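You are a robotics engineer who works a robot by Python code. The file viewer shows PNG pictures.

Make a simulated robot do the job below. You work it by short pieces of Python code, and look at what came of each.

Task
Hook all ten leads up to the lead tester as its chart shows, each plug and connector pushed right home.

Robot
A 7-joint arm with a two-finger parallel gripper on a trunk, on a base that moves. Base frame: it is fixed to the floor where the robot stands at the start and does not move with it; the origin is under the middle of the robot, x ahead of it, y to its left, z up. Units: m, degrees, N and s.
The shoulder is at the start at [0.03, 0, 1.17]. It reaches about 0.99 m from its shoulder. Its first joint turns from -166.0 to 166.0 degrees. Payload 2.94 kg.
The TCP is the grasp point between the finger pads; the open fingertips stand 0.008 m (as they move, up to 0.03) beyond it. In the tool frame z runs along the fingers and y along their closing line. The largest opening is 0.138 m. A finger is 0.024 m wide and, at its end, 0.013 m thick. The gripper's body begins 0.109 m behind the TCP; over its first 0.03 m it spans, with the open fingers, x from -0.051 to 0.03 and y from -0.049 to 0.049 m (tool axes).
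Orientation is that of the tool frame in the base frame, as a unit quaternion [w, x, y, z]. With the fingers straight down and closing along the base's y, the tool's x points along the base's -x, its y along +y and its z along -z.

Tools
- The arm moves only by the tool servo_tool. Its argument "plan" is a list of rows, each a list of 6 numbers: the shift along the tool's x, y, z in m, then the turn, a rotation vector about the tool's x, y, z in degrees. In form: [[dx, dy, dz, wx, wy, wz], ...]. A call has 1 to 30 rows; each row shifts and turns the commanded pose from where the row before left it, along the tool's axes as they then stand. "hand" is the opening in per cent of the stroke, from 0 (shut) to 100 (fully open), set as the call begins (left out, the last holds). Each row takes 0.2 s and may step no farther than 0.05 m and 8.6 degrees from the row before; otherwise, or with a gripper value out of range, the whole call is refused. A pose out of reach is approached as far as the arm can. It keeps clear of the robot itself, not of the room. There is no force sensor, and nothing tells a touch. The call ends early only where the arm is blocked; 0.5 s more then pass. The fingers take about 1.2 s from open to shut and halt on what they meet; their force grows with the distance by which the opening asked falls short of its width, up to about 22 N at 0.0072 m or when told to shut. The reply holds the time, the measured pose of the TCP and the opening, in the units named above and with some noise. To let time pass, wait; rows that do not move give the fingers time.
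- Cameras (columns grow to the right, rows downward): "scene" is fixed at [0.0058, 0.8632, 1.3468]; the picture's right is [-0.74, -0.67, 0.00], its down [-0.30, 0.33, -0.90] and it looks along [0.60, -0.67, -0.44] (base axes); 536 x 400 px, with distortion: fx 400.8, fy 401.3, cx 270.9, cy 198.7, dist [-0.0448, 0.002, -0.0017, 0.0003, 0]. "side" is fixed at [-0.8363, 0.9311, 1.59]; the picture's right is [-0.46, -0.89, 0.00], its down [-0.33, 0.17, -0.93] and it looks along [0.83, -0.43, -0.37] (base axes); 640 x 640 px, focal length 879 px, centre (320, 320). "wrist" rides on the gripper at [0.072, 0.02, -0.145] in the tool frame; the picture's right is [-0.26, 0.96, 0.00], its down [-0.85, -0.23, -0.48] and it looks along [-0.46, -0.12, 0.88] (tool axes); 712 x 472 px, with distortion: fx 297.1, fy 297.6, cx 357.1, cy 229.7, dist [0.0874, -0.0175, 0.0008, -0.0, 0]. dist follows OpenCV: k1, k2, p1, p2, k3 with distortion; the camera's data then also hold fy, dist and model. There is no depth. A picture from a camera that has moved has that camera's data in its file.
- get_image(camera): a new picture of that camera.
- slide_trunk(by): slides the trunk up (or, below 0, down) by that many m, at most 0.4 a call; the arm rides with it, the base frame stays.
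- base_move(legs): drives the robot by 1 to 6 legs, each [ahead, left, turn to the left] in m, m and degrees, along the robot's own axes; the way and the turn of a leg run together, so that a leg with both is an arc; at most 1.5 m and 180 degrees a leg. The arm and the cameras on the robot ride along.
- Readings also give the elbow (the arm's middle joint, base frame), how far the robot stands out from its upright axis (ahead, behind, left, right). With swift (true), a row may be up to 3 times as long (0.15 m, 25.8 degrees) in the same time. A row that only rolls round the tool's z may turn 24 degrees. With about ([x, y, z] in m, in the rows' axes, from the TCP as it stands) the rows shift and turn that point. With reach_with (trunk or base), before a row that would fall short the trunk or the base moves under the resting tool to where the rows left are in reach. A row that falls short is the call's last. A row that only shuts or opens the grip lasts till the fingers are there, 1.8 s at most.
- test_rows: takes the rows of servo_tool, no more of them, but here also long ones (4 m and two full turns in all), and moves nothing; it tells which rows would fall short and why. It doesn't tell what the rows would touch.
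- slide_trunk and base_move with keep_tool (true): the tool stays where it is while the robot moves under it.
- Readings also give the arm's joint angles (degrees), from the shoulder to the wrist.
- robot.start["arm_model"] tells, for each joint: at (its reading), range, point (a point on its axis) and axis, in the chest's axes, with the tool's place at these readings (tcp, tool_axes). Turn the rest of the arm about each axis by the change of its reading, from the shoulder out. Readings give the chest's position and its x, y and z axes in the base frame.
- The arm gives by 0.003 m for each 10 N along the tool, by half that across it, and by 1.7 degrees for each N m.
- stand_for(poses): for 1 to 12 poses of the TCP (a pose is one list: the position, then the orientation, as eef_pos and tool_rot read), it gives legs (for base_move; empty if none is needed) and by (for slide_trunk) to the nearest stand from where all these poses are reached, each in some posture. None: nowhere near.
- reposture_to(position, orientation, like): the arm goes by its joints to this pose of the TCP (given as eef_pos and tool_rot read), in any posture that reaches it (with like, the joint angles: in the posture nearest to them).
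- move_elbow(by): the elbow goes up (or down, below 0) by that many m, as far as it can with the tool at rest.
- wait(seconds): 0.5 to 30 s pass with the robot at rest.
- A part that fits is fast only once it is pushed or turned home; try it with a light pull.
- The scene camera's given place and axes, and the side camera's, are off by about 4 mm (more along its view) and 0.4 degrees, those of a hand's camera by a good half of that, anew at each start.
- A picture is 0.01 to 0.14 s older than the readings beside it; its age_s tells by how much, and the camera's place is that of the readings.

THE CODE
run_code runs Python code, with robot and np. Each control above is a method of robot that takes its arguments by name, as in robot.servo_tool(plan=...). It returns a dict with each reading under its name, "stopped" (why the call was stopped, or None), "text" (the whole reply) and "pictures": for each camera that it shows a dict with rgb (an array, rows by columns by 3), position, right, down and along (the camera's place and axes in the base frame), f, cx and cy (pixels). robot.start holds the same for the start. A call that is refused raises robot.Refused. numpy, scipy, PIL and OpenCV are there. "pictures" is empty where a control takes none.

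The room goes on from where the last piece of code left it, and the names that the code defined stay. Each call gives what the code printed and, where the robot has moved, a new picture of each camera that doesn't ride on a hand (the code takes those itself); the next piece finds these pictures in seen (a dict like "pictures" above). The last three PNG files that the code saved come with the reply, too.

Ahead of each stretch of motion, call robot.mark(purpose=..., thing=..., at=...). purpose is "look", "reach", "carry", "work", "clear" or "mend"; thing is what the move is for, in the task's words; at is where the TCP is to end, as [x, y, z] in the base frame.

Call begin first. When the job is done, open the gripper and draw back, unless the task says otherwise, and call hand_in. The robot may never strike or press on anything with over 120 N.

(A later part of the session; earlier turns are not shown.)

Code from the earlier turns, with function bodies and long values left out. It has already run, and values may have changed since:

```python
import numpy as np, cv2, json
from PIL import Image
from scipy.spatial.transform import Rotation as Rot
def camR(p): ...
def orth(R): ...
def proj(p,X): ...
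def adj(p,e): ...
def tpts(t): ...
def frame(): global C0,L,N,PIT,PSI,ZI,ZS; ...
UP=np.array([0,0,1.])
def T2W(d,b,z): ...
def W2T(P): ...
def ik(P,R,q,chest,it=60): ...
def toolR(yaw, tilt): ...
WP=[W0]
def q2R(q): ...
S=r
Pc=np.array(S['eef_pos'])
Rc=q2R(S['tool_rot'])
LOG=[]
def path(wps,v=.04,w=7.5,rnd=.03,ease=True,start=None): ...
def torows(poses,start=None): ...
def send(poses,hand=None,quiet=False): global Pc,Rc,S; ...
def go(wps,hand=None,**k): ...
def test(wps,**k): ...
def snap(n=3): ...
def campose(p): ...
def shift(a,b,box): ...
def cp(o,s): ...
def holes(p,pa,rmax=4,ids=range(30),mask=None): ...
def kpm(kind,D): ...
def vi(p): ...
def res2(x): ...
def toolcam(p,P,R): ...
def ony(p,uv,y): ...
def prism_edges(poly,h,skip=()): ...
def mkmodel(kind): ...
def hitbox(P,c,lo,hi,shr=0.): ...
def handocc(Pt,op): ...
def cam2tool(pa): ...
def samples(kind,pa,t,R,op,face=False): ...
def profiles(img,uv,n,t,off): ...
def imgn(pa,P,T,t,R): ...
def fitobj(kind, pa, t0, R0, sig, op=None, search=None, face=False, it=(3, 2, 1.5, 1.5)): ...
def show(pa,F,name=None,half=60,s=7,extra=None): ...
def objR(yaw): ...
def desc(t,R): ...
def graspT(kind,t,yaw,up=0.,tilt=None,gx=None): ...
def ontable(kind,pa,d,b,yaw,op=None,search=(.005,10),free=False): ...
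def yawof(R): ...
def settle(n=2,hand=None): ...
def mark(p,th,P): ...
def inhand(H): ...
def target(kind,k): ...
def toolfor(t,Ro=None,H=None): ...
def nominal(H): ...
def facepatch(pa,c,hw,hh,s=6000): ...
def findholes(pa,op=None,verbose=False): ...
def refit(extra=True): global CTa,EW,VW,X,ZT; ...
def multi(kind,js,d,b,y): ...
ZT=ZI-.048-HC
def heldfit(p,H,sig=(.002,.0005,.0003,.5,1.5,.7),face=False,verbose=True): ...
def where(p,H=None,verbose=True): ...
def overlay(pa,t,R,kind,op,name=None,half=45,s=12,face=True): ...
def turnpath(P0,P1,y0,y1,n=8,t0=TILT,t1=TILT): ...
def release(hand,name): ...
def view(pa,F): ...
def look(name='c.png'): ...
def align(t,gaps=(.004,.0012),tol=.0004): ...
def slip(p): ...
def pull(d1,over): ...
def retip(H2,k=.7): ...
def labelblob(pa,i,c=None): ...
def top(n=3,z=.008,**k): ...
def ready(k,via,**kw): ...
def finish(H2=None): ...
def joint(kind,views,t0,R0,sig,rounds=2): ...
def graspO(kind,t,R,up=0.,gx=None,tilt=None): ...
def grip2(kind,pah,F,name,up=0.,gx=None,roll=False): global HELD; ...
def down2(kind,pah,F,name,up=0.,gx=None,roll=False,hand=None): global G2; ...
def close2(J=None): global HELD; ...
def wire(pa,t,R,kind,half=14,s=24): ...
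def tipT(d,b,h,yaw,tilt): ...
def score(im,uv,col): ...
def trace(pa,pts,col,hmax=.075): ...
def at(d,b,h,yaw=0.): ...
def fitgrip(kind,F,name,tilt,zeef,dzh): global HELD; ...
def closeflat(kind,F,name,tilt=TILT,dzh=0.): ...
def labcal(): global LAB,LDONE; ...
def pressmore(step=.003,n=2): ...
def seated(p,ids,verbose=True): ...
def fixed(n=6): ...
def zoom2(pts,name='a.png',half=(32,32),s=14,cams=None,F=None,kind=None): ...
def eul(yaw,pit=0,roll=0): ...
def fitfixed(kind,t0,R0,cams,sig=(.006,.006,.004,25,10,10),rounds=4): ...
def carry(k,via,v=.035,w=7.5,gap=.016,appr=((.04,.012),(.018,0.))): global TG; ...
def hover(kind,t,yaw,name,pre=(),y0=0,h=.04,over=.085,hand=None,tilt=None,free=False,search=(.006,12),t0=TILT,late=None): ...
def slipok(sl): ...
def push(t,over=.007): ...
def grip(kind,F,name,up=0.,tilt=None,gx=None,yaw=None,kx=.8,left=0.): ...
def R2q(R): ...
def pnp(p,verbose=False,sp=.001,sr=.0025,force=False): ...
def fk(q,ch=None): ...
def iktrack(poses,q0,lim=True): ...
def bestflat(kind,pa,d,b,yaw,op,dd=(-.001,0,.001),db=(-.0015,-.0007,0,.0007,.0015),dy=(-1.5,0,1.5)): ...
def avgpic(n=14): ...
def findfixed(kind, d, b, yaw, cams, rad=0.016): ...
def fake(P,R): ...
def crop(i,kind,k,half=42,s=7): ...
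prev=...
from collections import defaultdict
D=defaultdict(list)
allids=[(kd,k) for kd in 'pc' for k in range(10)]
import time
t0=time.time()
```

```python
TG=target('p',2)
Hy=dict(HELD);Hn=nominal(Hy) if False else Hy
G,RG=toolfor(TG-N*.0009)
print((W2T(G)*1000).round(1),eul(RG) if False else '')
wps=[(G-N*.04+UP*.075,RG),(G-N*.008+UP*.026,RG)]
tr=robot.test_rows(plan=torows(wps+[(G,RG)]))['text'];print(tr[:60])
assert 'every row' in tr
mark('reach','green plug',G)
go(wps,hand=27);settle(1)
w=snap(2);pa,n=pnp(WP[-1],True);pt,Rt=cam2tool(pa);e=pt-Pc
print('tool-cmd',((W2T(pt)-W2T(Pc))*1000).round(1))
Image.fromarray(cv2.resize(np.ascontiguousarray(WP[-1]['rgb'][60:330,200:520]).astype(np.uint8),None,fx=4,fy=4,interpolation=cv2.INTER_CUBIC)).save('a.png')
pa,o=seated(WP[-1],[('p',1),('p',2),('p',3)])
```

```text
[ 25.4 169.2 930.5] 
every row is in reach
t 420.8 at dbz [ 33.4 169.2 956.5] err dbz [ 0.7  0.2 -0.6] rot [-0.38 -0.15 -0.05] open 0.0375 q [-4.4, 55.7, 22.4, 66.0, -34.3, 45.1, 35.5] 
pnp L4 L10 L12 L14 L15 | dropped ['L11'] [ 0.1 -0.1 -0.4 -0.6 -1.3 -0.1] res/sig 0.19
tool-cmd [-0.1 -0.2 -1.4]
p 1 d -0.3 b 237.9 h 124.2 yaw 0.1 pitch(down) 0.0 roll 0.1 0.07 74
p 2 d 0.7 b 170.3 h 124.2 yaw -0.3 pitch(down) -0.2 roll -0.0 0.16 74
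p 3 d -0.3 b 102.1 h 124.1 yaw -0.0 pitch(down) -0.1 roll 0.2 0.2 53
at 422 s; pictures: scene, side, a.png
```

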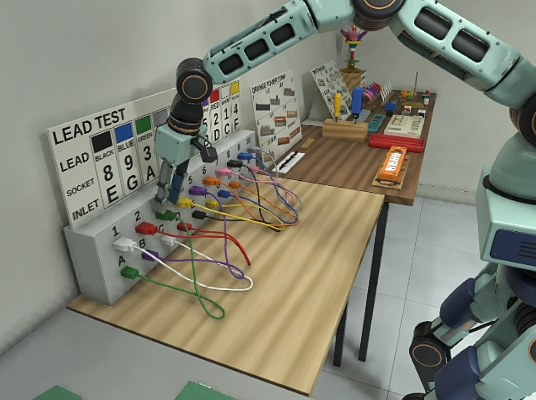

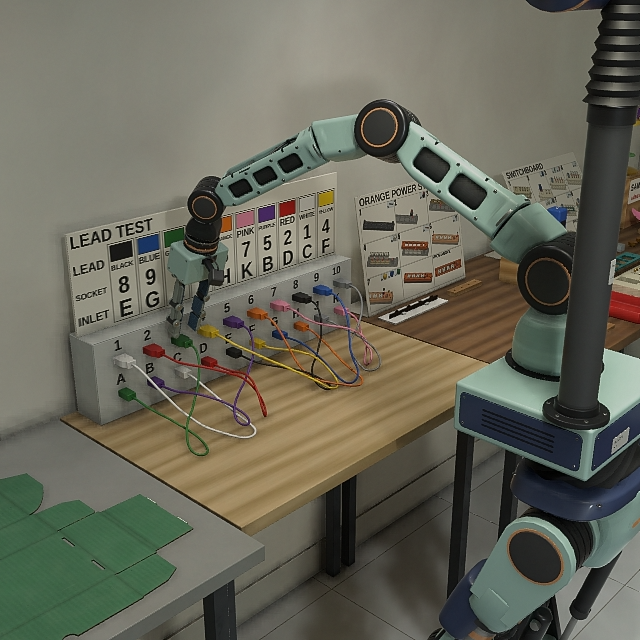

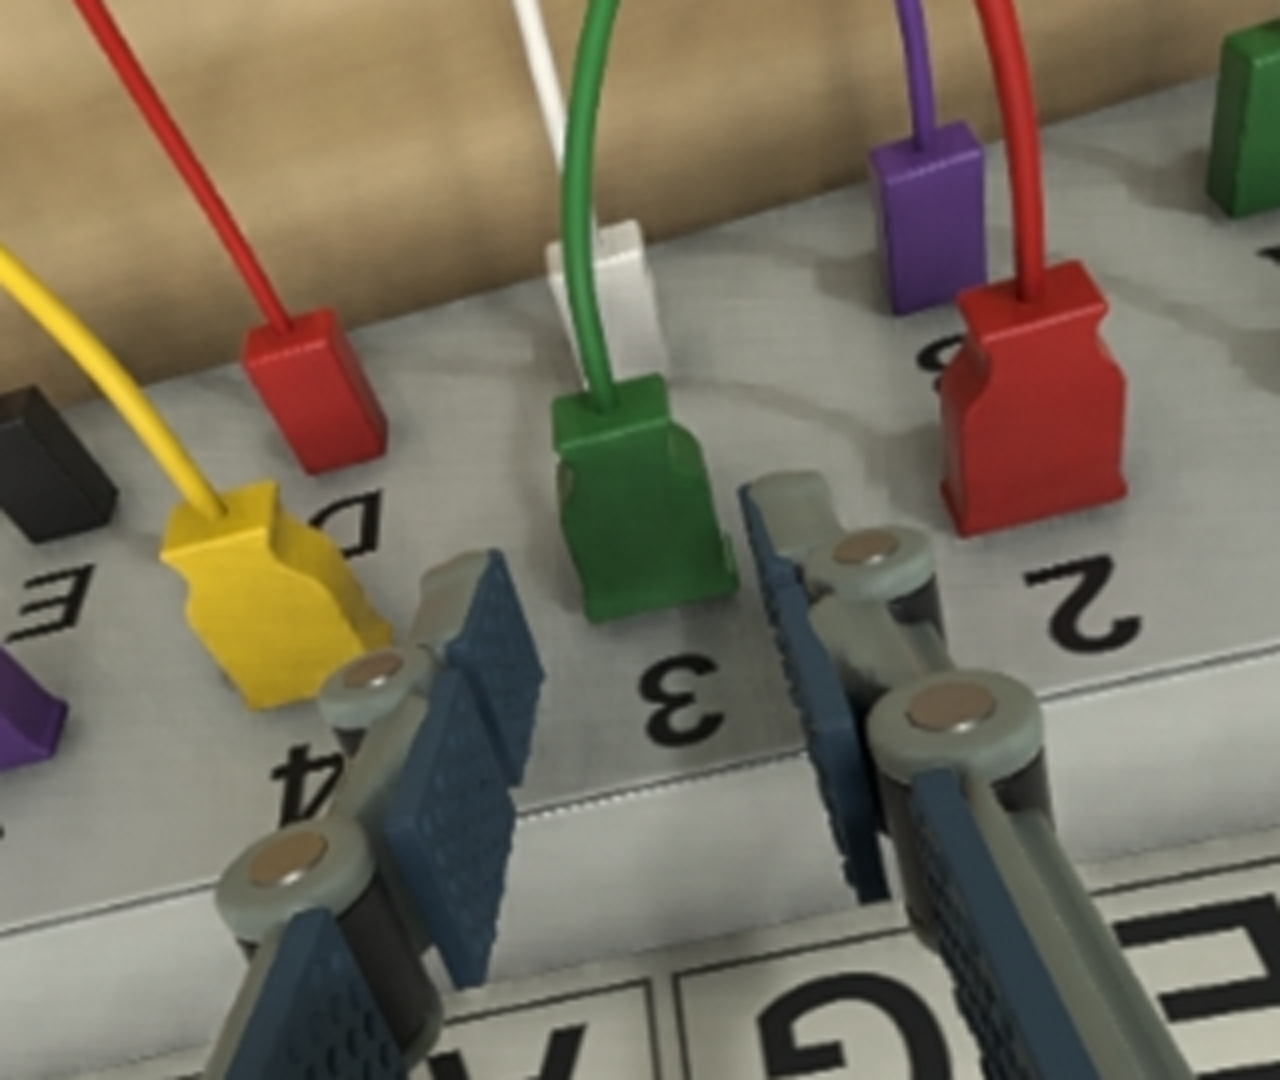

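```python
G1=G+L*.0006+UP*.0014
send(path([(G1-N*.003+UP*.010,RG),(G1,RG)],v=.02,rnd=.005),quiet=True)
print('off',((W2T(np.array(S['eef_pos']))-W2T(G))*1000).round(1))
send([(Pc,Rc)],hand=0);snap(3)
pa,n=pnp(WP[-1],True);pt,Rt=cam2tool(pa)
tg=o['p',2]['t']
HELD=dict(HELD,name='green plug',t=Rt.T@(TG-N*.0009+L*.0003-pt),R=Rt.T@objR(0),op=S['opening']);HELD['ref']=WP[-1]
print(inhand(HELD),(W2T(pt)*1000).round(1),(W2T(Pc)*1000).round(1))
pa,t,R=look()
pa,o1=seated(WP[-1],[('p',1),('p',2),('p',3)])
```

```text
off [ 2.5  1.6 -1.2]
t 423.1 at dbz [ 25.4 169.8 931.9] err dbz [ 2.7  1.5 -2.8] rot [-0.25 -0.11 -0.16] open 0.0282 q [-5.0, 58.8, 21.5, 64.4, -34.6, 43.4, 35.7] 
pnp L4 L10 L12 L14 L15 | dropped ['L11'] [-0.5 -0.6 -0.   0.5  0.1 -0.6] res/sig 0.27
in hand: fwd 17.00 left 0.63 up 2.81 yaw 0.0 pitch(down) -0.1 roll 0.3 [ 27.7 169.8 928.8] [ 25.4 169.8 931.9]
pnp L4 L10 L12 L14 L15 | dropped ['L11'] [-0.5 -0.6 -0.   0.5  0.  -0.6] res/sig 0.26
  held at d 0.9 b 170.3 h 124.3 yaw 0.0 pitch(down) 0.0 roll 0.0 | tool-cmd [ 2.3  0.  -3.2]
Traceback (most recent call last):
  File "code42", line 33, in look
    p=snap(3);pa,t,R=where(p);a=overlay(pa,t,R,HELD['kind'],HELD['op'],s=8)
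                                ~~~~~~~^^^^^^^^^^^^^^^^^^^^^^^^^^^^^^^^^^^^
  File "code35", line 7, in overlay
    P,T,Wt=samples(kind,pa,t,R,op,face);return show(pa,dict(t=t,uv=proj(pa,P@R.T+t)),name,half,s)
                                               ~~~~^^^^^^^^^^^^^^^^^^^^^^^^^^^^^^^^^^^^^^^^^^^^^^
  File "code24", line 98, in show
    x0=int(np.clip(c[0]-half,0,W-2*half));y0=int(np.clip(c[1]-half,0,H-2*half));a=crop(pa,(x0,y0,x0+2*half,y0+2*half),s,None)
                                                                                  ~~~~^^^^^^^^^^^^^^^^^^^^^^^^^^^^^^^^^^^^^^^
  File "code168", line 2, in crop
    p=WP[i];pa,n=pnp(p,False);T0=target(kind,k);R0=objR(0)
      ~~^^^
TypeError: list indices must be integers or slices, not dict
at 423 s; pictures: scene, side
```

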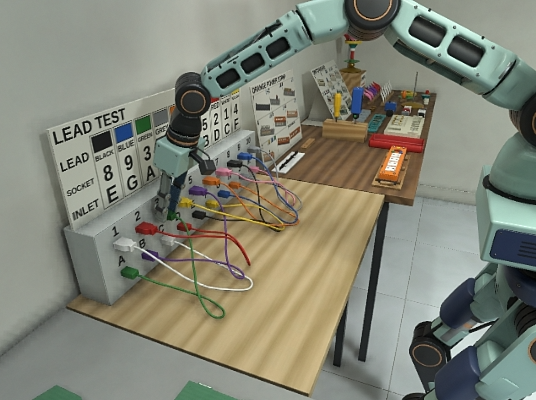

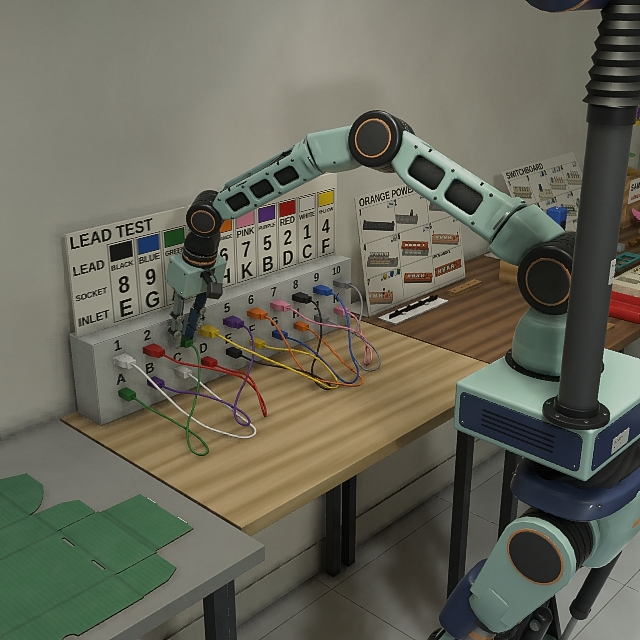

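```python
def crop(p,box,s,name=None,pts=None,grid=0):
    x0,y0,x1,y1=box;im=p['rgb'] if isinstance(p,dict) else p
    return cv2.resize(np.ascontiguousarray(im[y0:y1,x0:x1]),None,fx=s,fy=s,interpolation=cv2.INTER_CUBIC)
pa,t,R=look('b.png');HELD['ref']=WP[-1]
pa,o1=seated(WP[-1],[('p',1),('p',2),('p',3)])
P_free=Pc.copy()
mark('work','green plug',np.array(S['eef_pos'])+N*.001)
send(path([(Pc+N*.0105,Rc)],v=.004,ease=False));settle(1)
pa,t,R=look();print('slip',slip(WP[-1]))
pa,o2=seated(WP[-1],[('p',1),('p',2),('p',3)])
```

```text
pnp L4 L10 L12 L14 L15 | dropped ['L11'] [-0.5 -0.7 -0.   0.6  0.  -0.5] res/sig 0.28
  held at d 0.9 b 170.3 h 124.3 yaw 0.0 pitch(down) -0.0 roll -0.0 | tool-cmd [ 2.3  0.  -3.2]
  off target: out 0.9 left 0.3 up -0.0
p 1 d -0.3 b 237.9 h 124.3 yaw 0.2 pitch(down) 0.0 roll 0.1 0.14 72
p 2 d 0.7 b 170.0 h 124.2 yaw -0.0 pitch(down) -0.0 roll 0.1 0.15 48
p 3 d -0.3 b 102.2 h 124.1 yaw -0.1 pitch(down) -0.2 roll 0.0 0.09 48
t 424.0 at dbz [ 14.9 169.8 931.9] err dbz [11.5  0.9 -2.6] rot [-0.59  1.    0.05] open 0.0276 q [-5.1, 60.2, 22.0, 61.6, -33.9, 45.8, 34.2] 
pnp L4 L10 L12 L14 L15 | dropped ['L11'] [ 0.3 -0.6 -0.   0.3 -0.8  0.8] res/sig 0.26
  held at d -0.1 b 170.2 h 124.4 yaw 0.0 pitch(down) 0.9 roll -0.1 | tool-cmd [11.3 -0.1 -2.6]
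  off target: out -0.1 left 0.2 up 0.1
slip [ 0.03 -0.12]
p 1 d -0.2 b 237.9 h 124.3 yaw 0.1 pitch(down) 0.1 roll 0.1 0.15 72
p 2 d -0.8 b 170.0 h 124.3 yaw 0.0 pitch(down) 0.0 roll 0.0 0.13 30
p 3 d -0.3 b 102.2 h 124.1 yaw -0.0 pitch(down) -0.1 roll 0.1 0.09 51
at 424 s; pictures: scene, side, b.png, c.png
```

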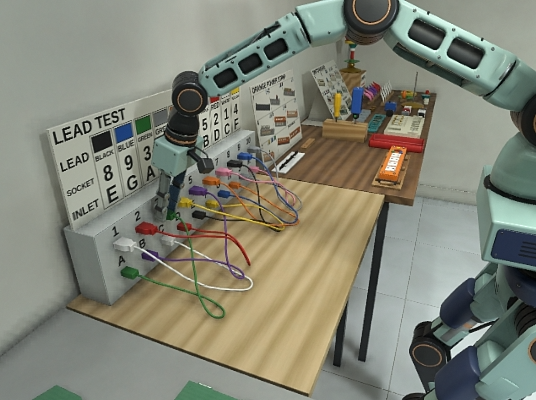

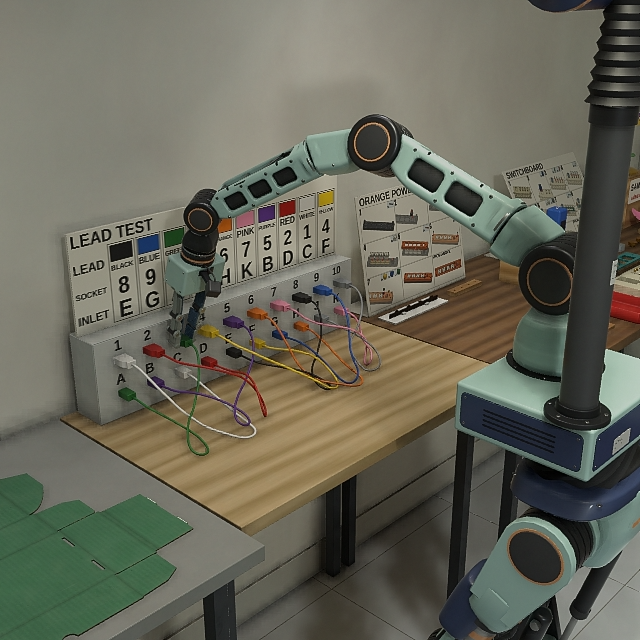

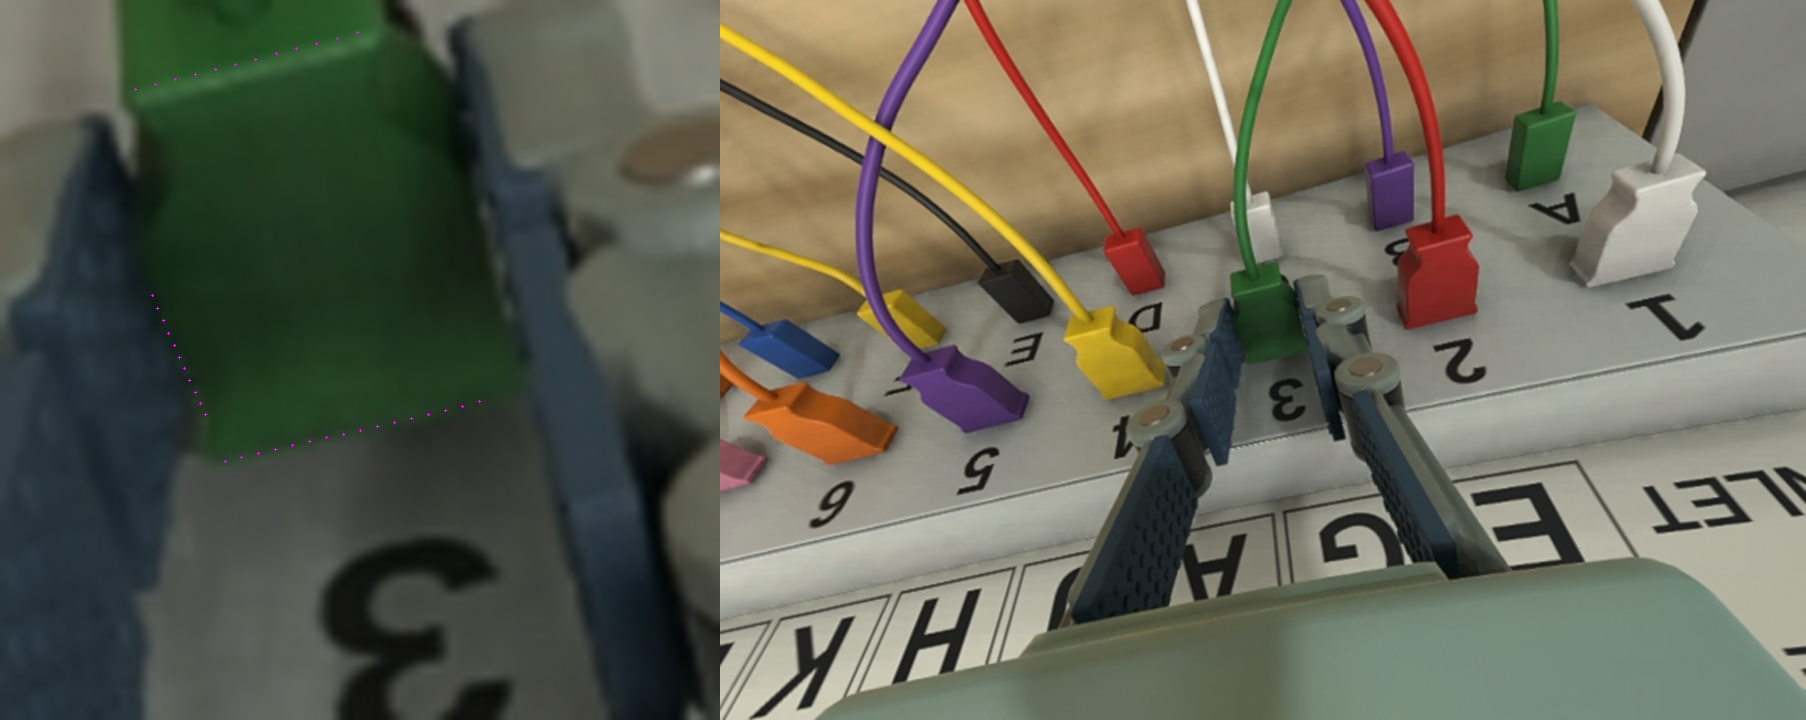

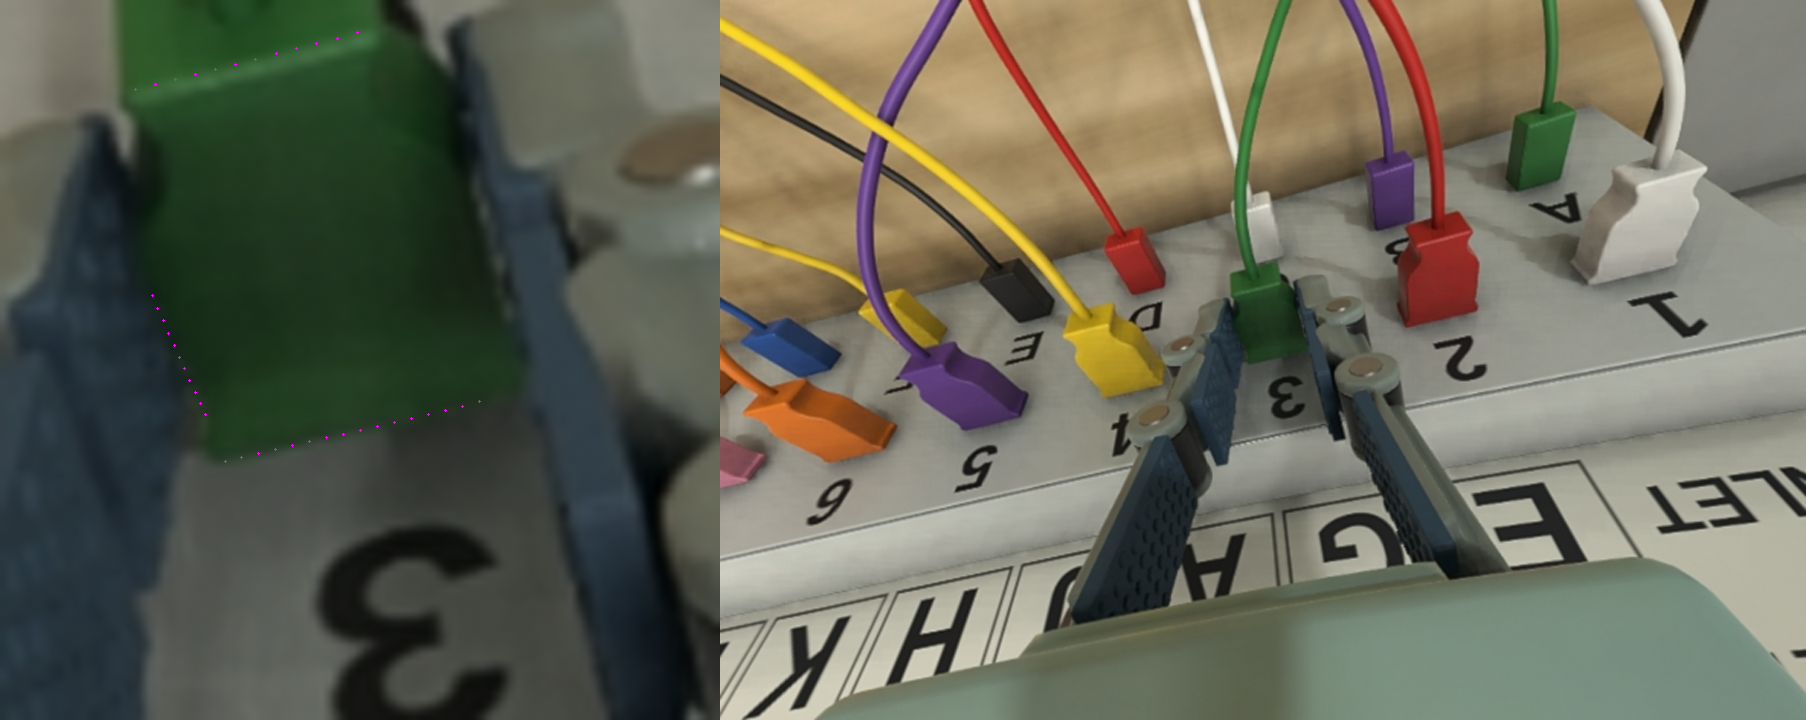

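```python
d1=-(t-TG)@N
Pp=P_free+N*.001-N*.0026
send([((Pc+Pp)/2,Rc),(Pp,Rc),(Pp,Rc)])
pa,t,R=look();print('moved',round((-(t-TG)@N-d1)*1000,2),'slip',slip(WP[-1]))
pa,o3=seated(WP[-1],allids)
```

```text
t 425.0 at dbz [ 27.  169.8 931.9] err dbz [-0.3  1.5 -3.4] rot [-0.09 -0.1   0.23] open 0.0276 q [-4.1, 58.8, 23.0, 64.8, -36.3, 43.5, 36.4] 
pnp L4 L10 L12 L14 L15 | dropped [] [ 0.5 -0.4 -0.3  0.8 -0.6  0.3] res/sig 0.23
  held at d -0.2 b 170.0 h 124.1 yaw 0.2 pitch(down) -0.3 roll 0.1 | tool-cmd [-0.3 -0.4 -3.4]
  off target: out -0.2 left 0.0 up -0.1
moved -0.06 slip [-0.14 -0.11]
p 0 d -0.1 b 306.1 h 124.3 yaw 0.1 pitch(down) -0.2 roll -0.1 0.11 67
p 1 d -0.2 b 237.9 h 124.2 yaw 0.2 pitch(down) 0.0 roll 0.1 0.09 71
p 2 d -0.0 b 169.8 h 124.3 yaw 0.1 pitch(down) -0.1 roll 0.0 0.31 49
p 3 d -0.3 b 102.2 h 124.1 yaw -0.1 pitch(down) -0.2 roll 0.1 0.15 51
p 4 d 0.0 b 33.9 h 124.4 yaw 0.2 pitch(down) -0.0 roll 0.0 0.1 75
p 5 d -0.1 b -34.0 h 124.2 yaw -0.0 pitch(down) -0.1 roll 0.0 0.12 76
c 0 d 0.2 b 305.9 h 54.1 yaw 0.2 pitch(down) -0.5 roll -0.3 0.3 117
c 1 d -0.2 b 238.0 h 54.3 yaw 0.1 pitch(down) -0.0 roll 0.0 0.25 112
c 2 d 0.1 b 169.9 h 54.2 yaw -0.2 pitch(down) -0.1 roll -0.0 0.32 115
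c 3 d -0.2 b 102.2 h 54.1 yaw -0.1 pitch(down) -0.1 roll -0.0 0.19 117
c 4 d 0.3 b 34.0 h 54.1 yaw 0.2 pitch(down) 0.0 roll 0.1 0.34 115
c 5 d 0.1 b -33.9 h 54.2 yaw -0.0 pitch(down) -0.1 roll -0.2 0.22 105
c 6 d 0.1 b -101.9 h 54.1 yaw 0.0 pitch(down) -0.3 roll -0.5 0.26 115
at 425 s; pictures: scene, side, c.png
```

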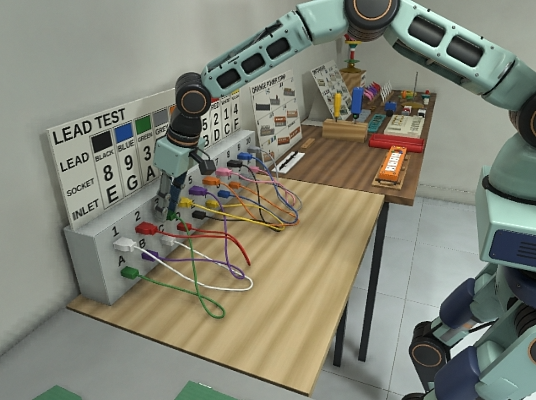

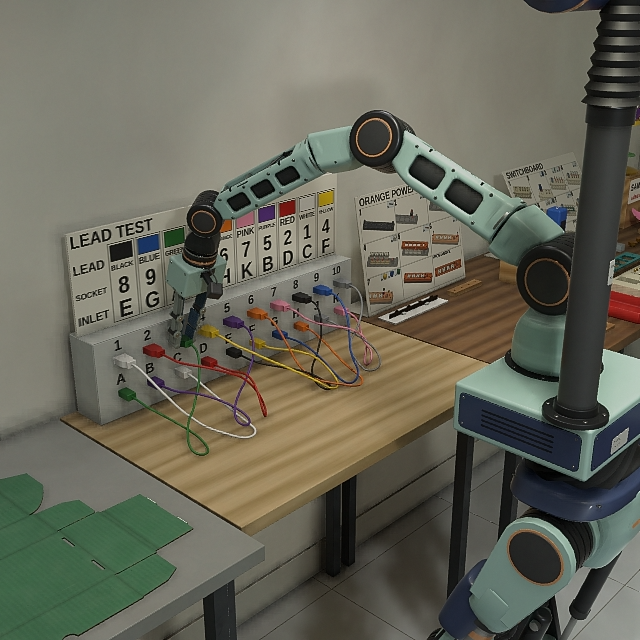

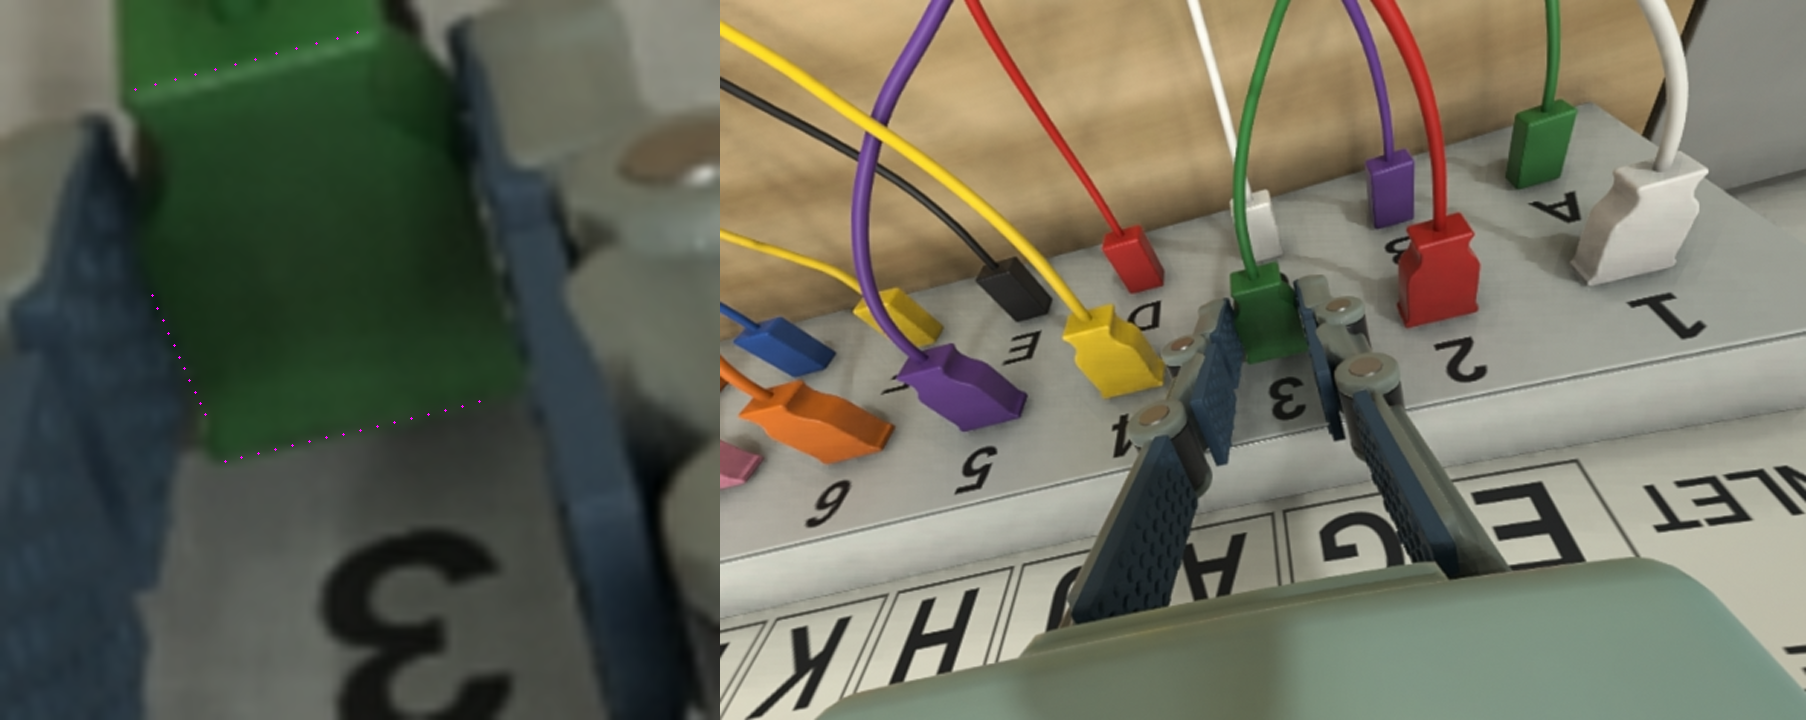

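```python
def edges(i,kind,k,pa):
    p=WP[i];T0=target(kind,k);R0=objR(0)
    c=orth(camR(pa))@(T0-N*.02-pa['position'])
    if c[2]<.02 or np.hypot(c[0],c[1])>1.2*c[2] or np.linalg.norm(c)>.33:return
    u=proj(pa,T0-N*.02)[0]
    if not(35<u[0]<677 and 35<u[1]<437):return
    f=fitobj(kind,pa,T0,R0,[.002,.0002,.0002,.3,.3,.3],p['open'],face=True)
    if f['n']<(66 if kind=='p' else 100):return
    P=f['P'];uv=f['uv'];n=f['nrm'];tg=uv-n*f['rr'][:,None]
    u0=proj(pa,P@R0.T+T0);u1=proj(pa,P@R0.T+T0-N*.001)
    g=((u1-u0)*n).sum(1);r=((tg-u0)*n).sum(1);out={}
    for key,m in dict(ft=(abs(P[:,0])<.0012)&(P[:,2]>0),rt=(P[:,0]<P[:,0].min()+.001)&(P[:,2]>.003),rb=(P[:,0]<P[:,0].min()+.001)&(P[:,2]<-.003)).items():
        m=m&(f['w']>.15)&(abs(g)>.35)
        if m.sum()>3: out[key]=np.median(r[m]/g[m])
    return out
E=defaultdict(lambda:defaultdict(list))
for i in list(range(40,195,2))+list(range(196,len(WP))):
    if W2T(WP[i]['Pc'])[0]>.07:continue
    pa,n=pnp(WP[i],False)
    for kk in allids:
        if kk==('p',2) and i<196:continue
        try:o_=edges(i,*kk,pa)
        except Exception as e:o_=None
        if o_:
            for a,b in o_.items():E[kk][a].append(b)
for kk in allids: print(kk,{a:(round(float(np.median(b)),2),len(b)) for a,b in E[kk].items()})
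```

```text
('p', 0) {'ft': (-0.21, 10), 'rt': (-0.04, 10), 'rb': (-0.29, 10)}
('p', 1) {'ft': (-0.23, 10), 'rt': (-0.25, 10), 'rb': (-0.42, 10)}
('p', 2) {'ft': (0.74, 1), 'rt': (0.86, 1), 'rb': (0.64, 1)}
('p', 3) {}
('p', 4) {'ft': (-0.24, 9), 'rt': (-0.11, 9), 'rb': (-0.13, 9)}
('p', 5) {'ft': (-0.05, 16), 'rt': (0.06, 16), 'rb': (-0.1, 16)}
('p', 6) {'ft': (0.36, 7), 'rt': (0.27, 7), 'rb': (0.4, 7)}
('p', 7) {'ft': (0.21, 10), 'rt': (-0.08, 10), 'rb': (0.12, 10)}
('p', 8) {'ft': (-0.3, 5), 'rt': (-0.21, 5), 'rb': (-0.19, 5)}
('p', 9) {'ft': (0.07, 8), 'rt': (0.07, 8), 'rb': (0.3, 8)}
('c', 0) {'ft': (0.2, 22), 'rt': (1.06, 22), 'rb': (0.31, 22)}
('c', 1) {'ft': (-0.2, 15), 'rt': (-0.02, 15), 'rb': (-0.31, 15)}
('c', 2) {'ft': (-0.04, 22), 'rt': (0.35, 22), 'rb': (-0.01, 22)}
('c', 3) {'ft': (0.11, 8), 'rt': (0.08, 8), 'rb': (-0.28, 8)}
('c', 4) {'ft': (0.46, 35), 'rt': (0.65, 36), 'rb': (0.33, 36)}
('c', 5) {'ft': (0.27, 30), 'rt': (0.56, 30), 'rb': (0.07, 30)}
('c', 6) {'ft': (0.25, 7), 'rt': (0.54, 7), 'rb': (0.09, 7)}
('c', 7) {'ft': (0.21, 22), 'rt': (1.07, 22), 'rb': (0.13, 22)}
('c', 8) {'ft': (-0.49, 14), 'rt': (0.48, 14), 'rb': (0.06, 12)}
('c', 9) {'ft': (0.07, 15), 'rt': (0.21, 15), 'rb': (-0.16, 15)}
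at 425 s; pictures: none, as the robot has not moved
```

```python
P,R=tipT(.17,.02,.255,0,35)
mark('clear','green plug',P)
send([(Pc,Rc)],hand=26,quiet=True)
go([(Pc-N*.008+UP*.025,Rc),(Pc-N*.035+UP*.07,Rc),(P,R)],hand=38);settle(1)
w=snap(4)
Image.fromarray(cv2.resize(np.ascontiguousarray(WP[-1]['rgb'][::-1,::-1]).astype(np.uint8),None,fx=2.5,fy=2.5,interpolation=cv2.INTER_CUBIC)).save('a.png')
pa,out=seated(WP[-1],allids)
cams=fixed()
Image.fromarray(cv2.resize(np.ascontiguousarray(cams[0]['rgb'][160:480,50:420]).astype(np.uint8),None,fx=4,fy=4,interpolation=cv2.INTER_CUBIC)).save('b.png')
```

```text
t 427.7 at dbz [ 186.5   20.  1058.8] err dbz [ 0.7 -0.2 -4.1] rot [-0.19 -0.07  0.08] open 0.0528 q [11.8, 15.4, 17.3, 121.8, -38.7, 10.6, 39.4] 
p 0 d -0.2 b 306.1 h 124.4 yaw -0.0 pitch(down) -0.2 roll 0.1 0.14 73
p 1 d -0.0 b 238.1 h 124.3 yaw -0.0 pitch(down) -0.1 roll -0.2 0.14 76
p 2 d -0.1 b 170.0 h 124.3 yaw -0.0 pitch(down) -0.3 roll -0.1 0.16 75
p 3 d 0.1 b 102.1 h 124.3 yaw 0.0 pitch(down) -0.2 roll -0.0 0.13 75
p 4 d 0.1 b 34.0 h 124.3 yaw 0.0 pitch(down) -0.3 roll -0.1 0.35 67
p 5 d 0.3 b -33.8 h 124.2 yaw -0.1 pitch(down) -0.2 roll -0.1 0.13 76
p 6 d 0.6 b -101.9 h 124.2 yaw -0.1 pitch(down) -0.0 roll 0.0 0.13 58
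p 7 d 0.2 b -169.9 h 124.1 yaw -0.0 pitch(down) -0.1 roll 0.1 0.13 75
p 8 d -0.1 b -238.0 h 124.3 yaw 0.1 pitch(down) -0.0 roll -0.0 0.07 76
p 9 d 0.4 b -306.0 h 124.3 yaw -0.0 pitch(down) -0.1 roll -0.0 0.24 71
c 0 d 0.3 b 305.9 h 54.1 yaw 0.2 pitch(down) -0.4 roll -0.1 0.22 115
c 1 d 0.1 b 238.2 h 54.3 yaw -0.1 pitch(down) -0.1 roll -0.2 0.2 120
c 2 d 0.3 b 170.2 h 54.3 yaw 0.0 pitch(down) -0.1 roll -0.1 0.14 108
c 3 d 0.3 b 101.9 h 54.2 yaw 0.0 pitch(down) -0.1 roll 0.2 0.38 112
c 4 d 0.9 b 33.9 h 54.2 yaw 0.1 pitch(down) -0.1 roll 0.0 0.15 118
c 5 d 0.6 b -33.9 h 54.2 yaw -0.1 pitch(down) -0.1 roll -0.1 0.22 117
c 6 d 0.3 b -101.8 h 54.1 yaw -0.2 pitch(down) -0.2 roll -0.1 0.26 113
c 7 d 0.3 b -169.7 h 54.0 yaw -0.2 pitch(down) -0.3 roll -0.1 0.28 113
c 8 d 0.1 b -237.9 h 54.1 yaw -0.2 pitch(down) -0.3 roll -0.2 0.21 109
c 9 d 0.4 b -306.0 h 54.2 yaw 0.0 pitch(down) -0.1 roll -0.0 0.26 117
at 428 s; pictures: scene, side, a.png, b.png
```

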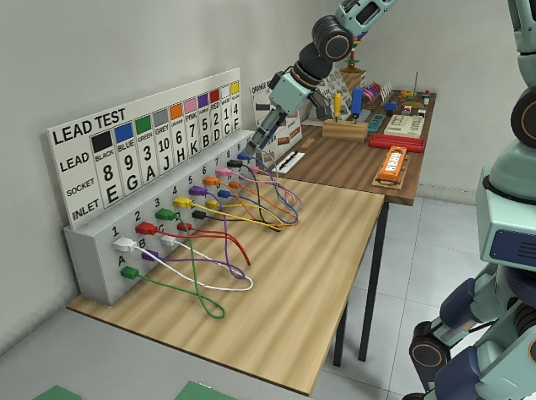

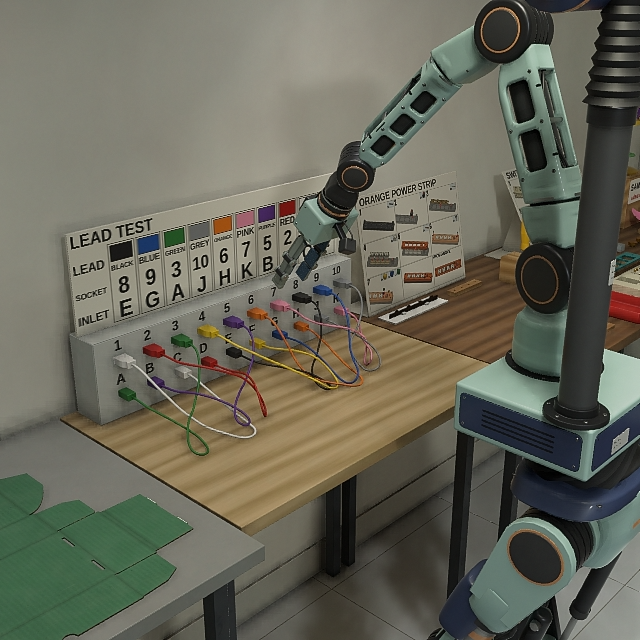

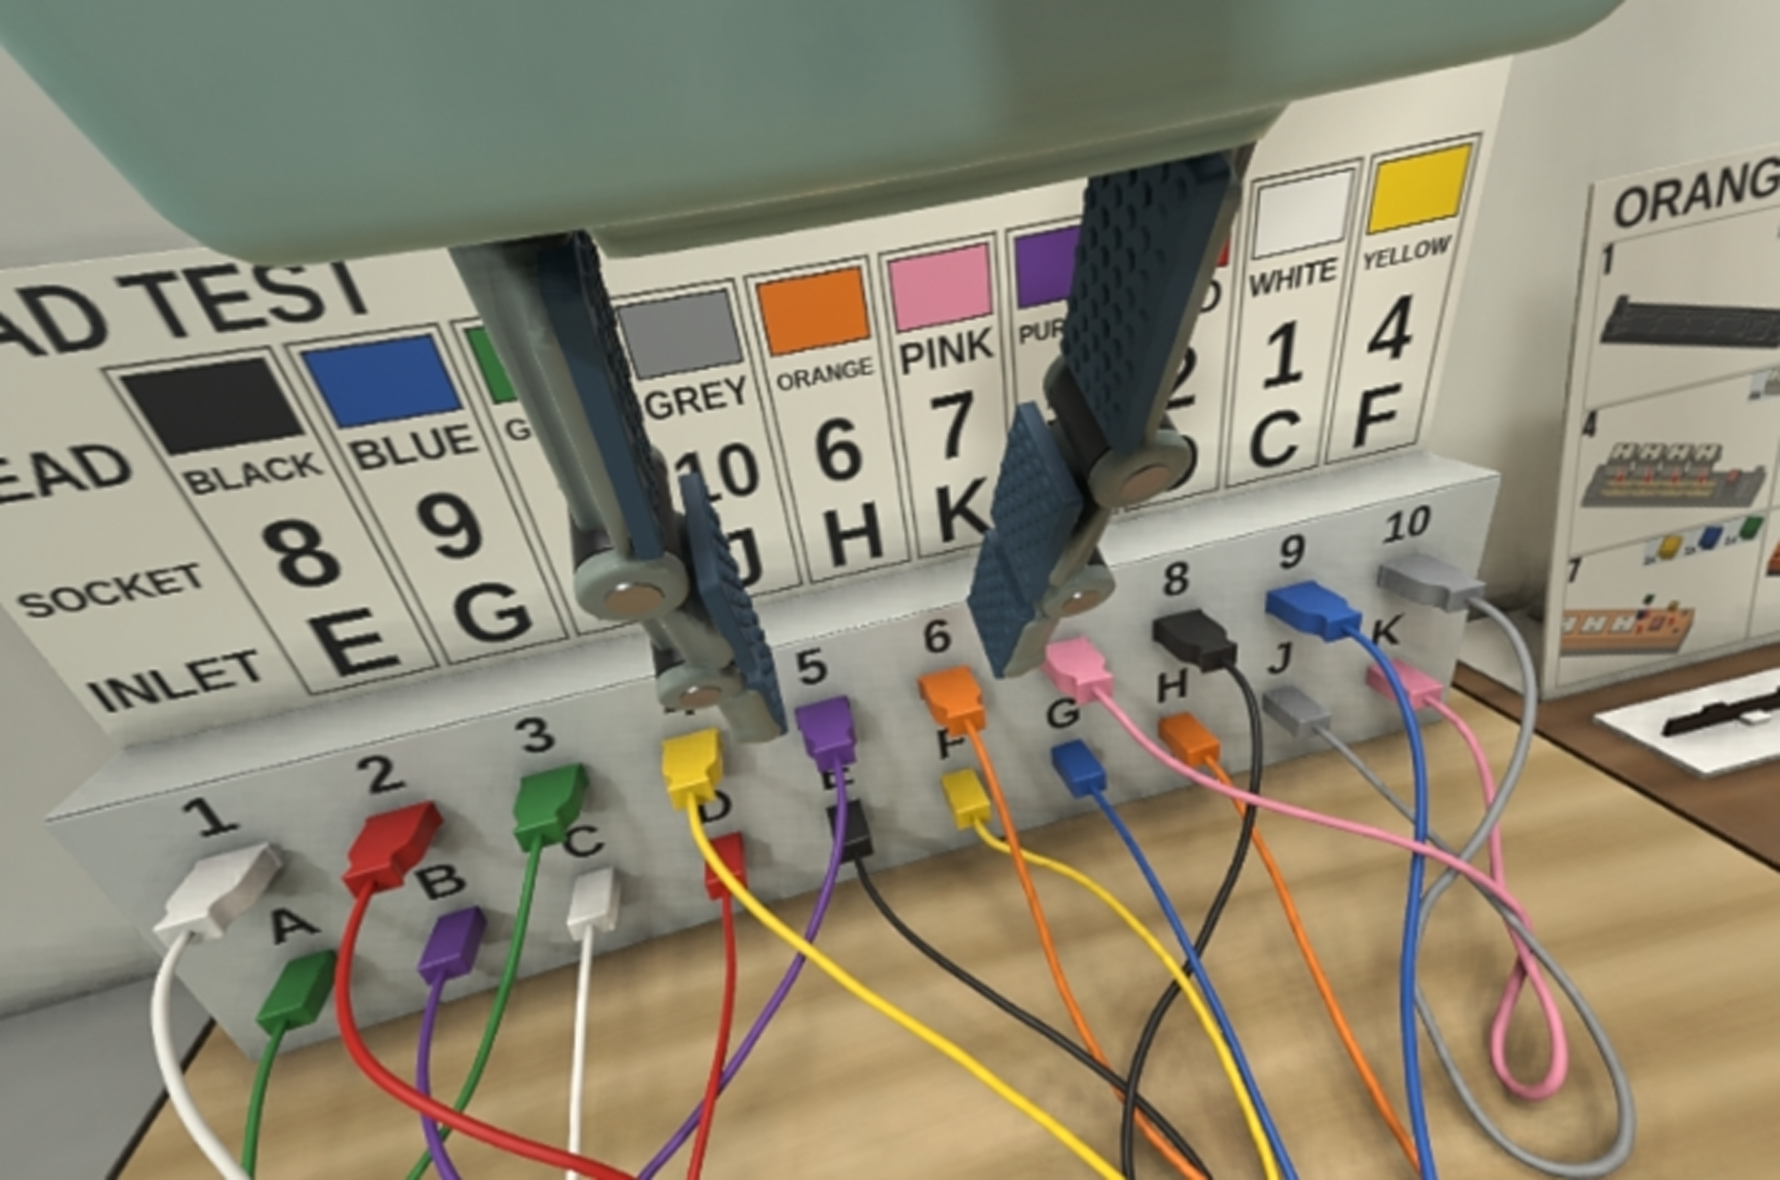

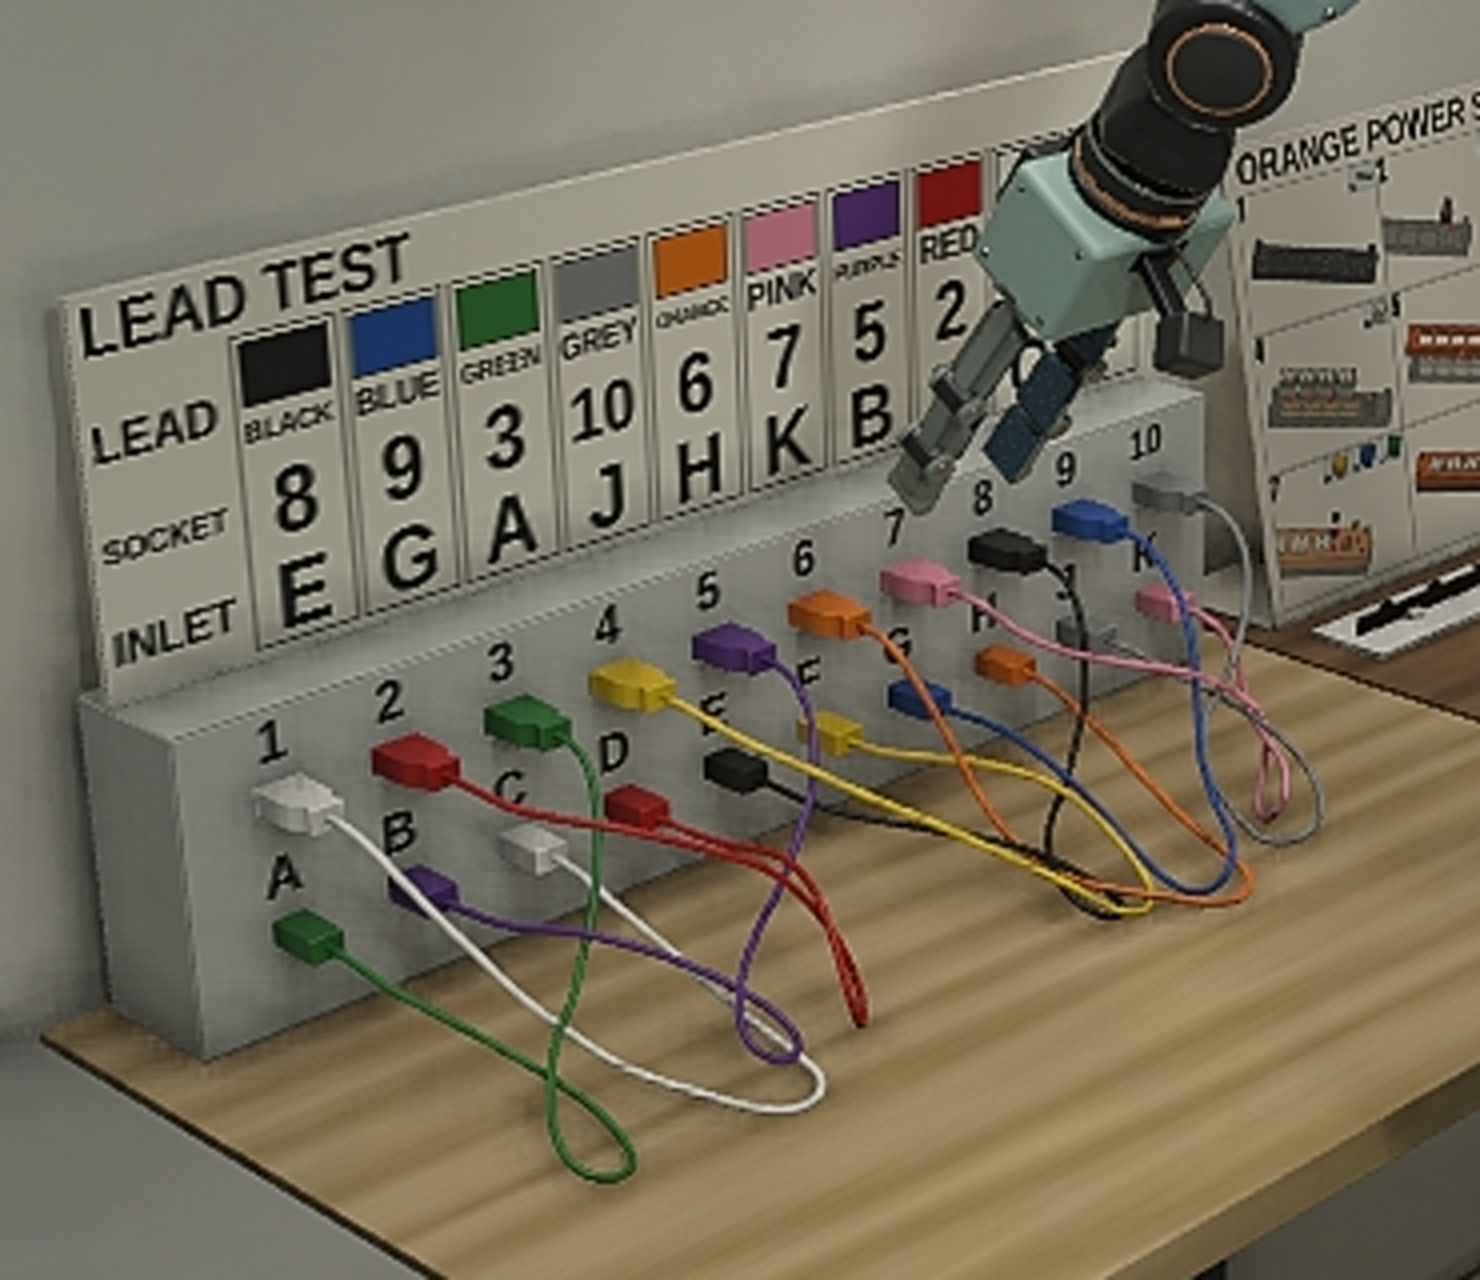

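Request:
hand_in()

```text
Handed in.
```

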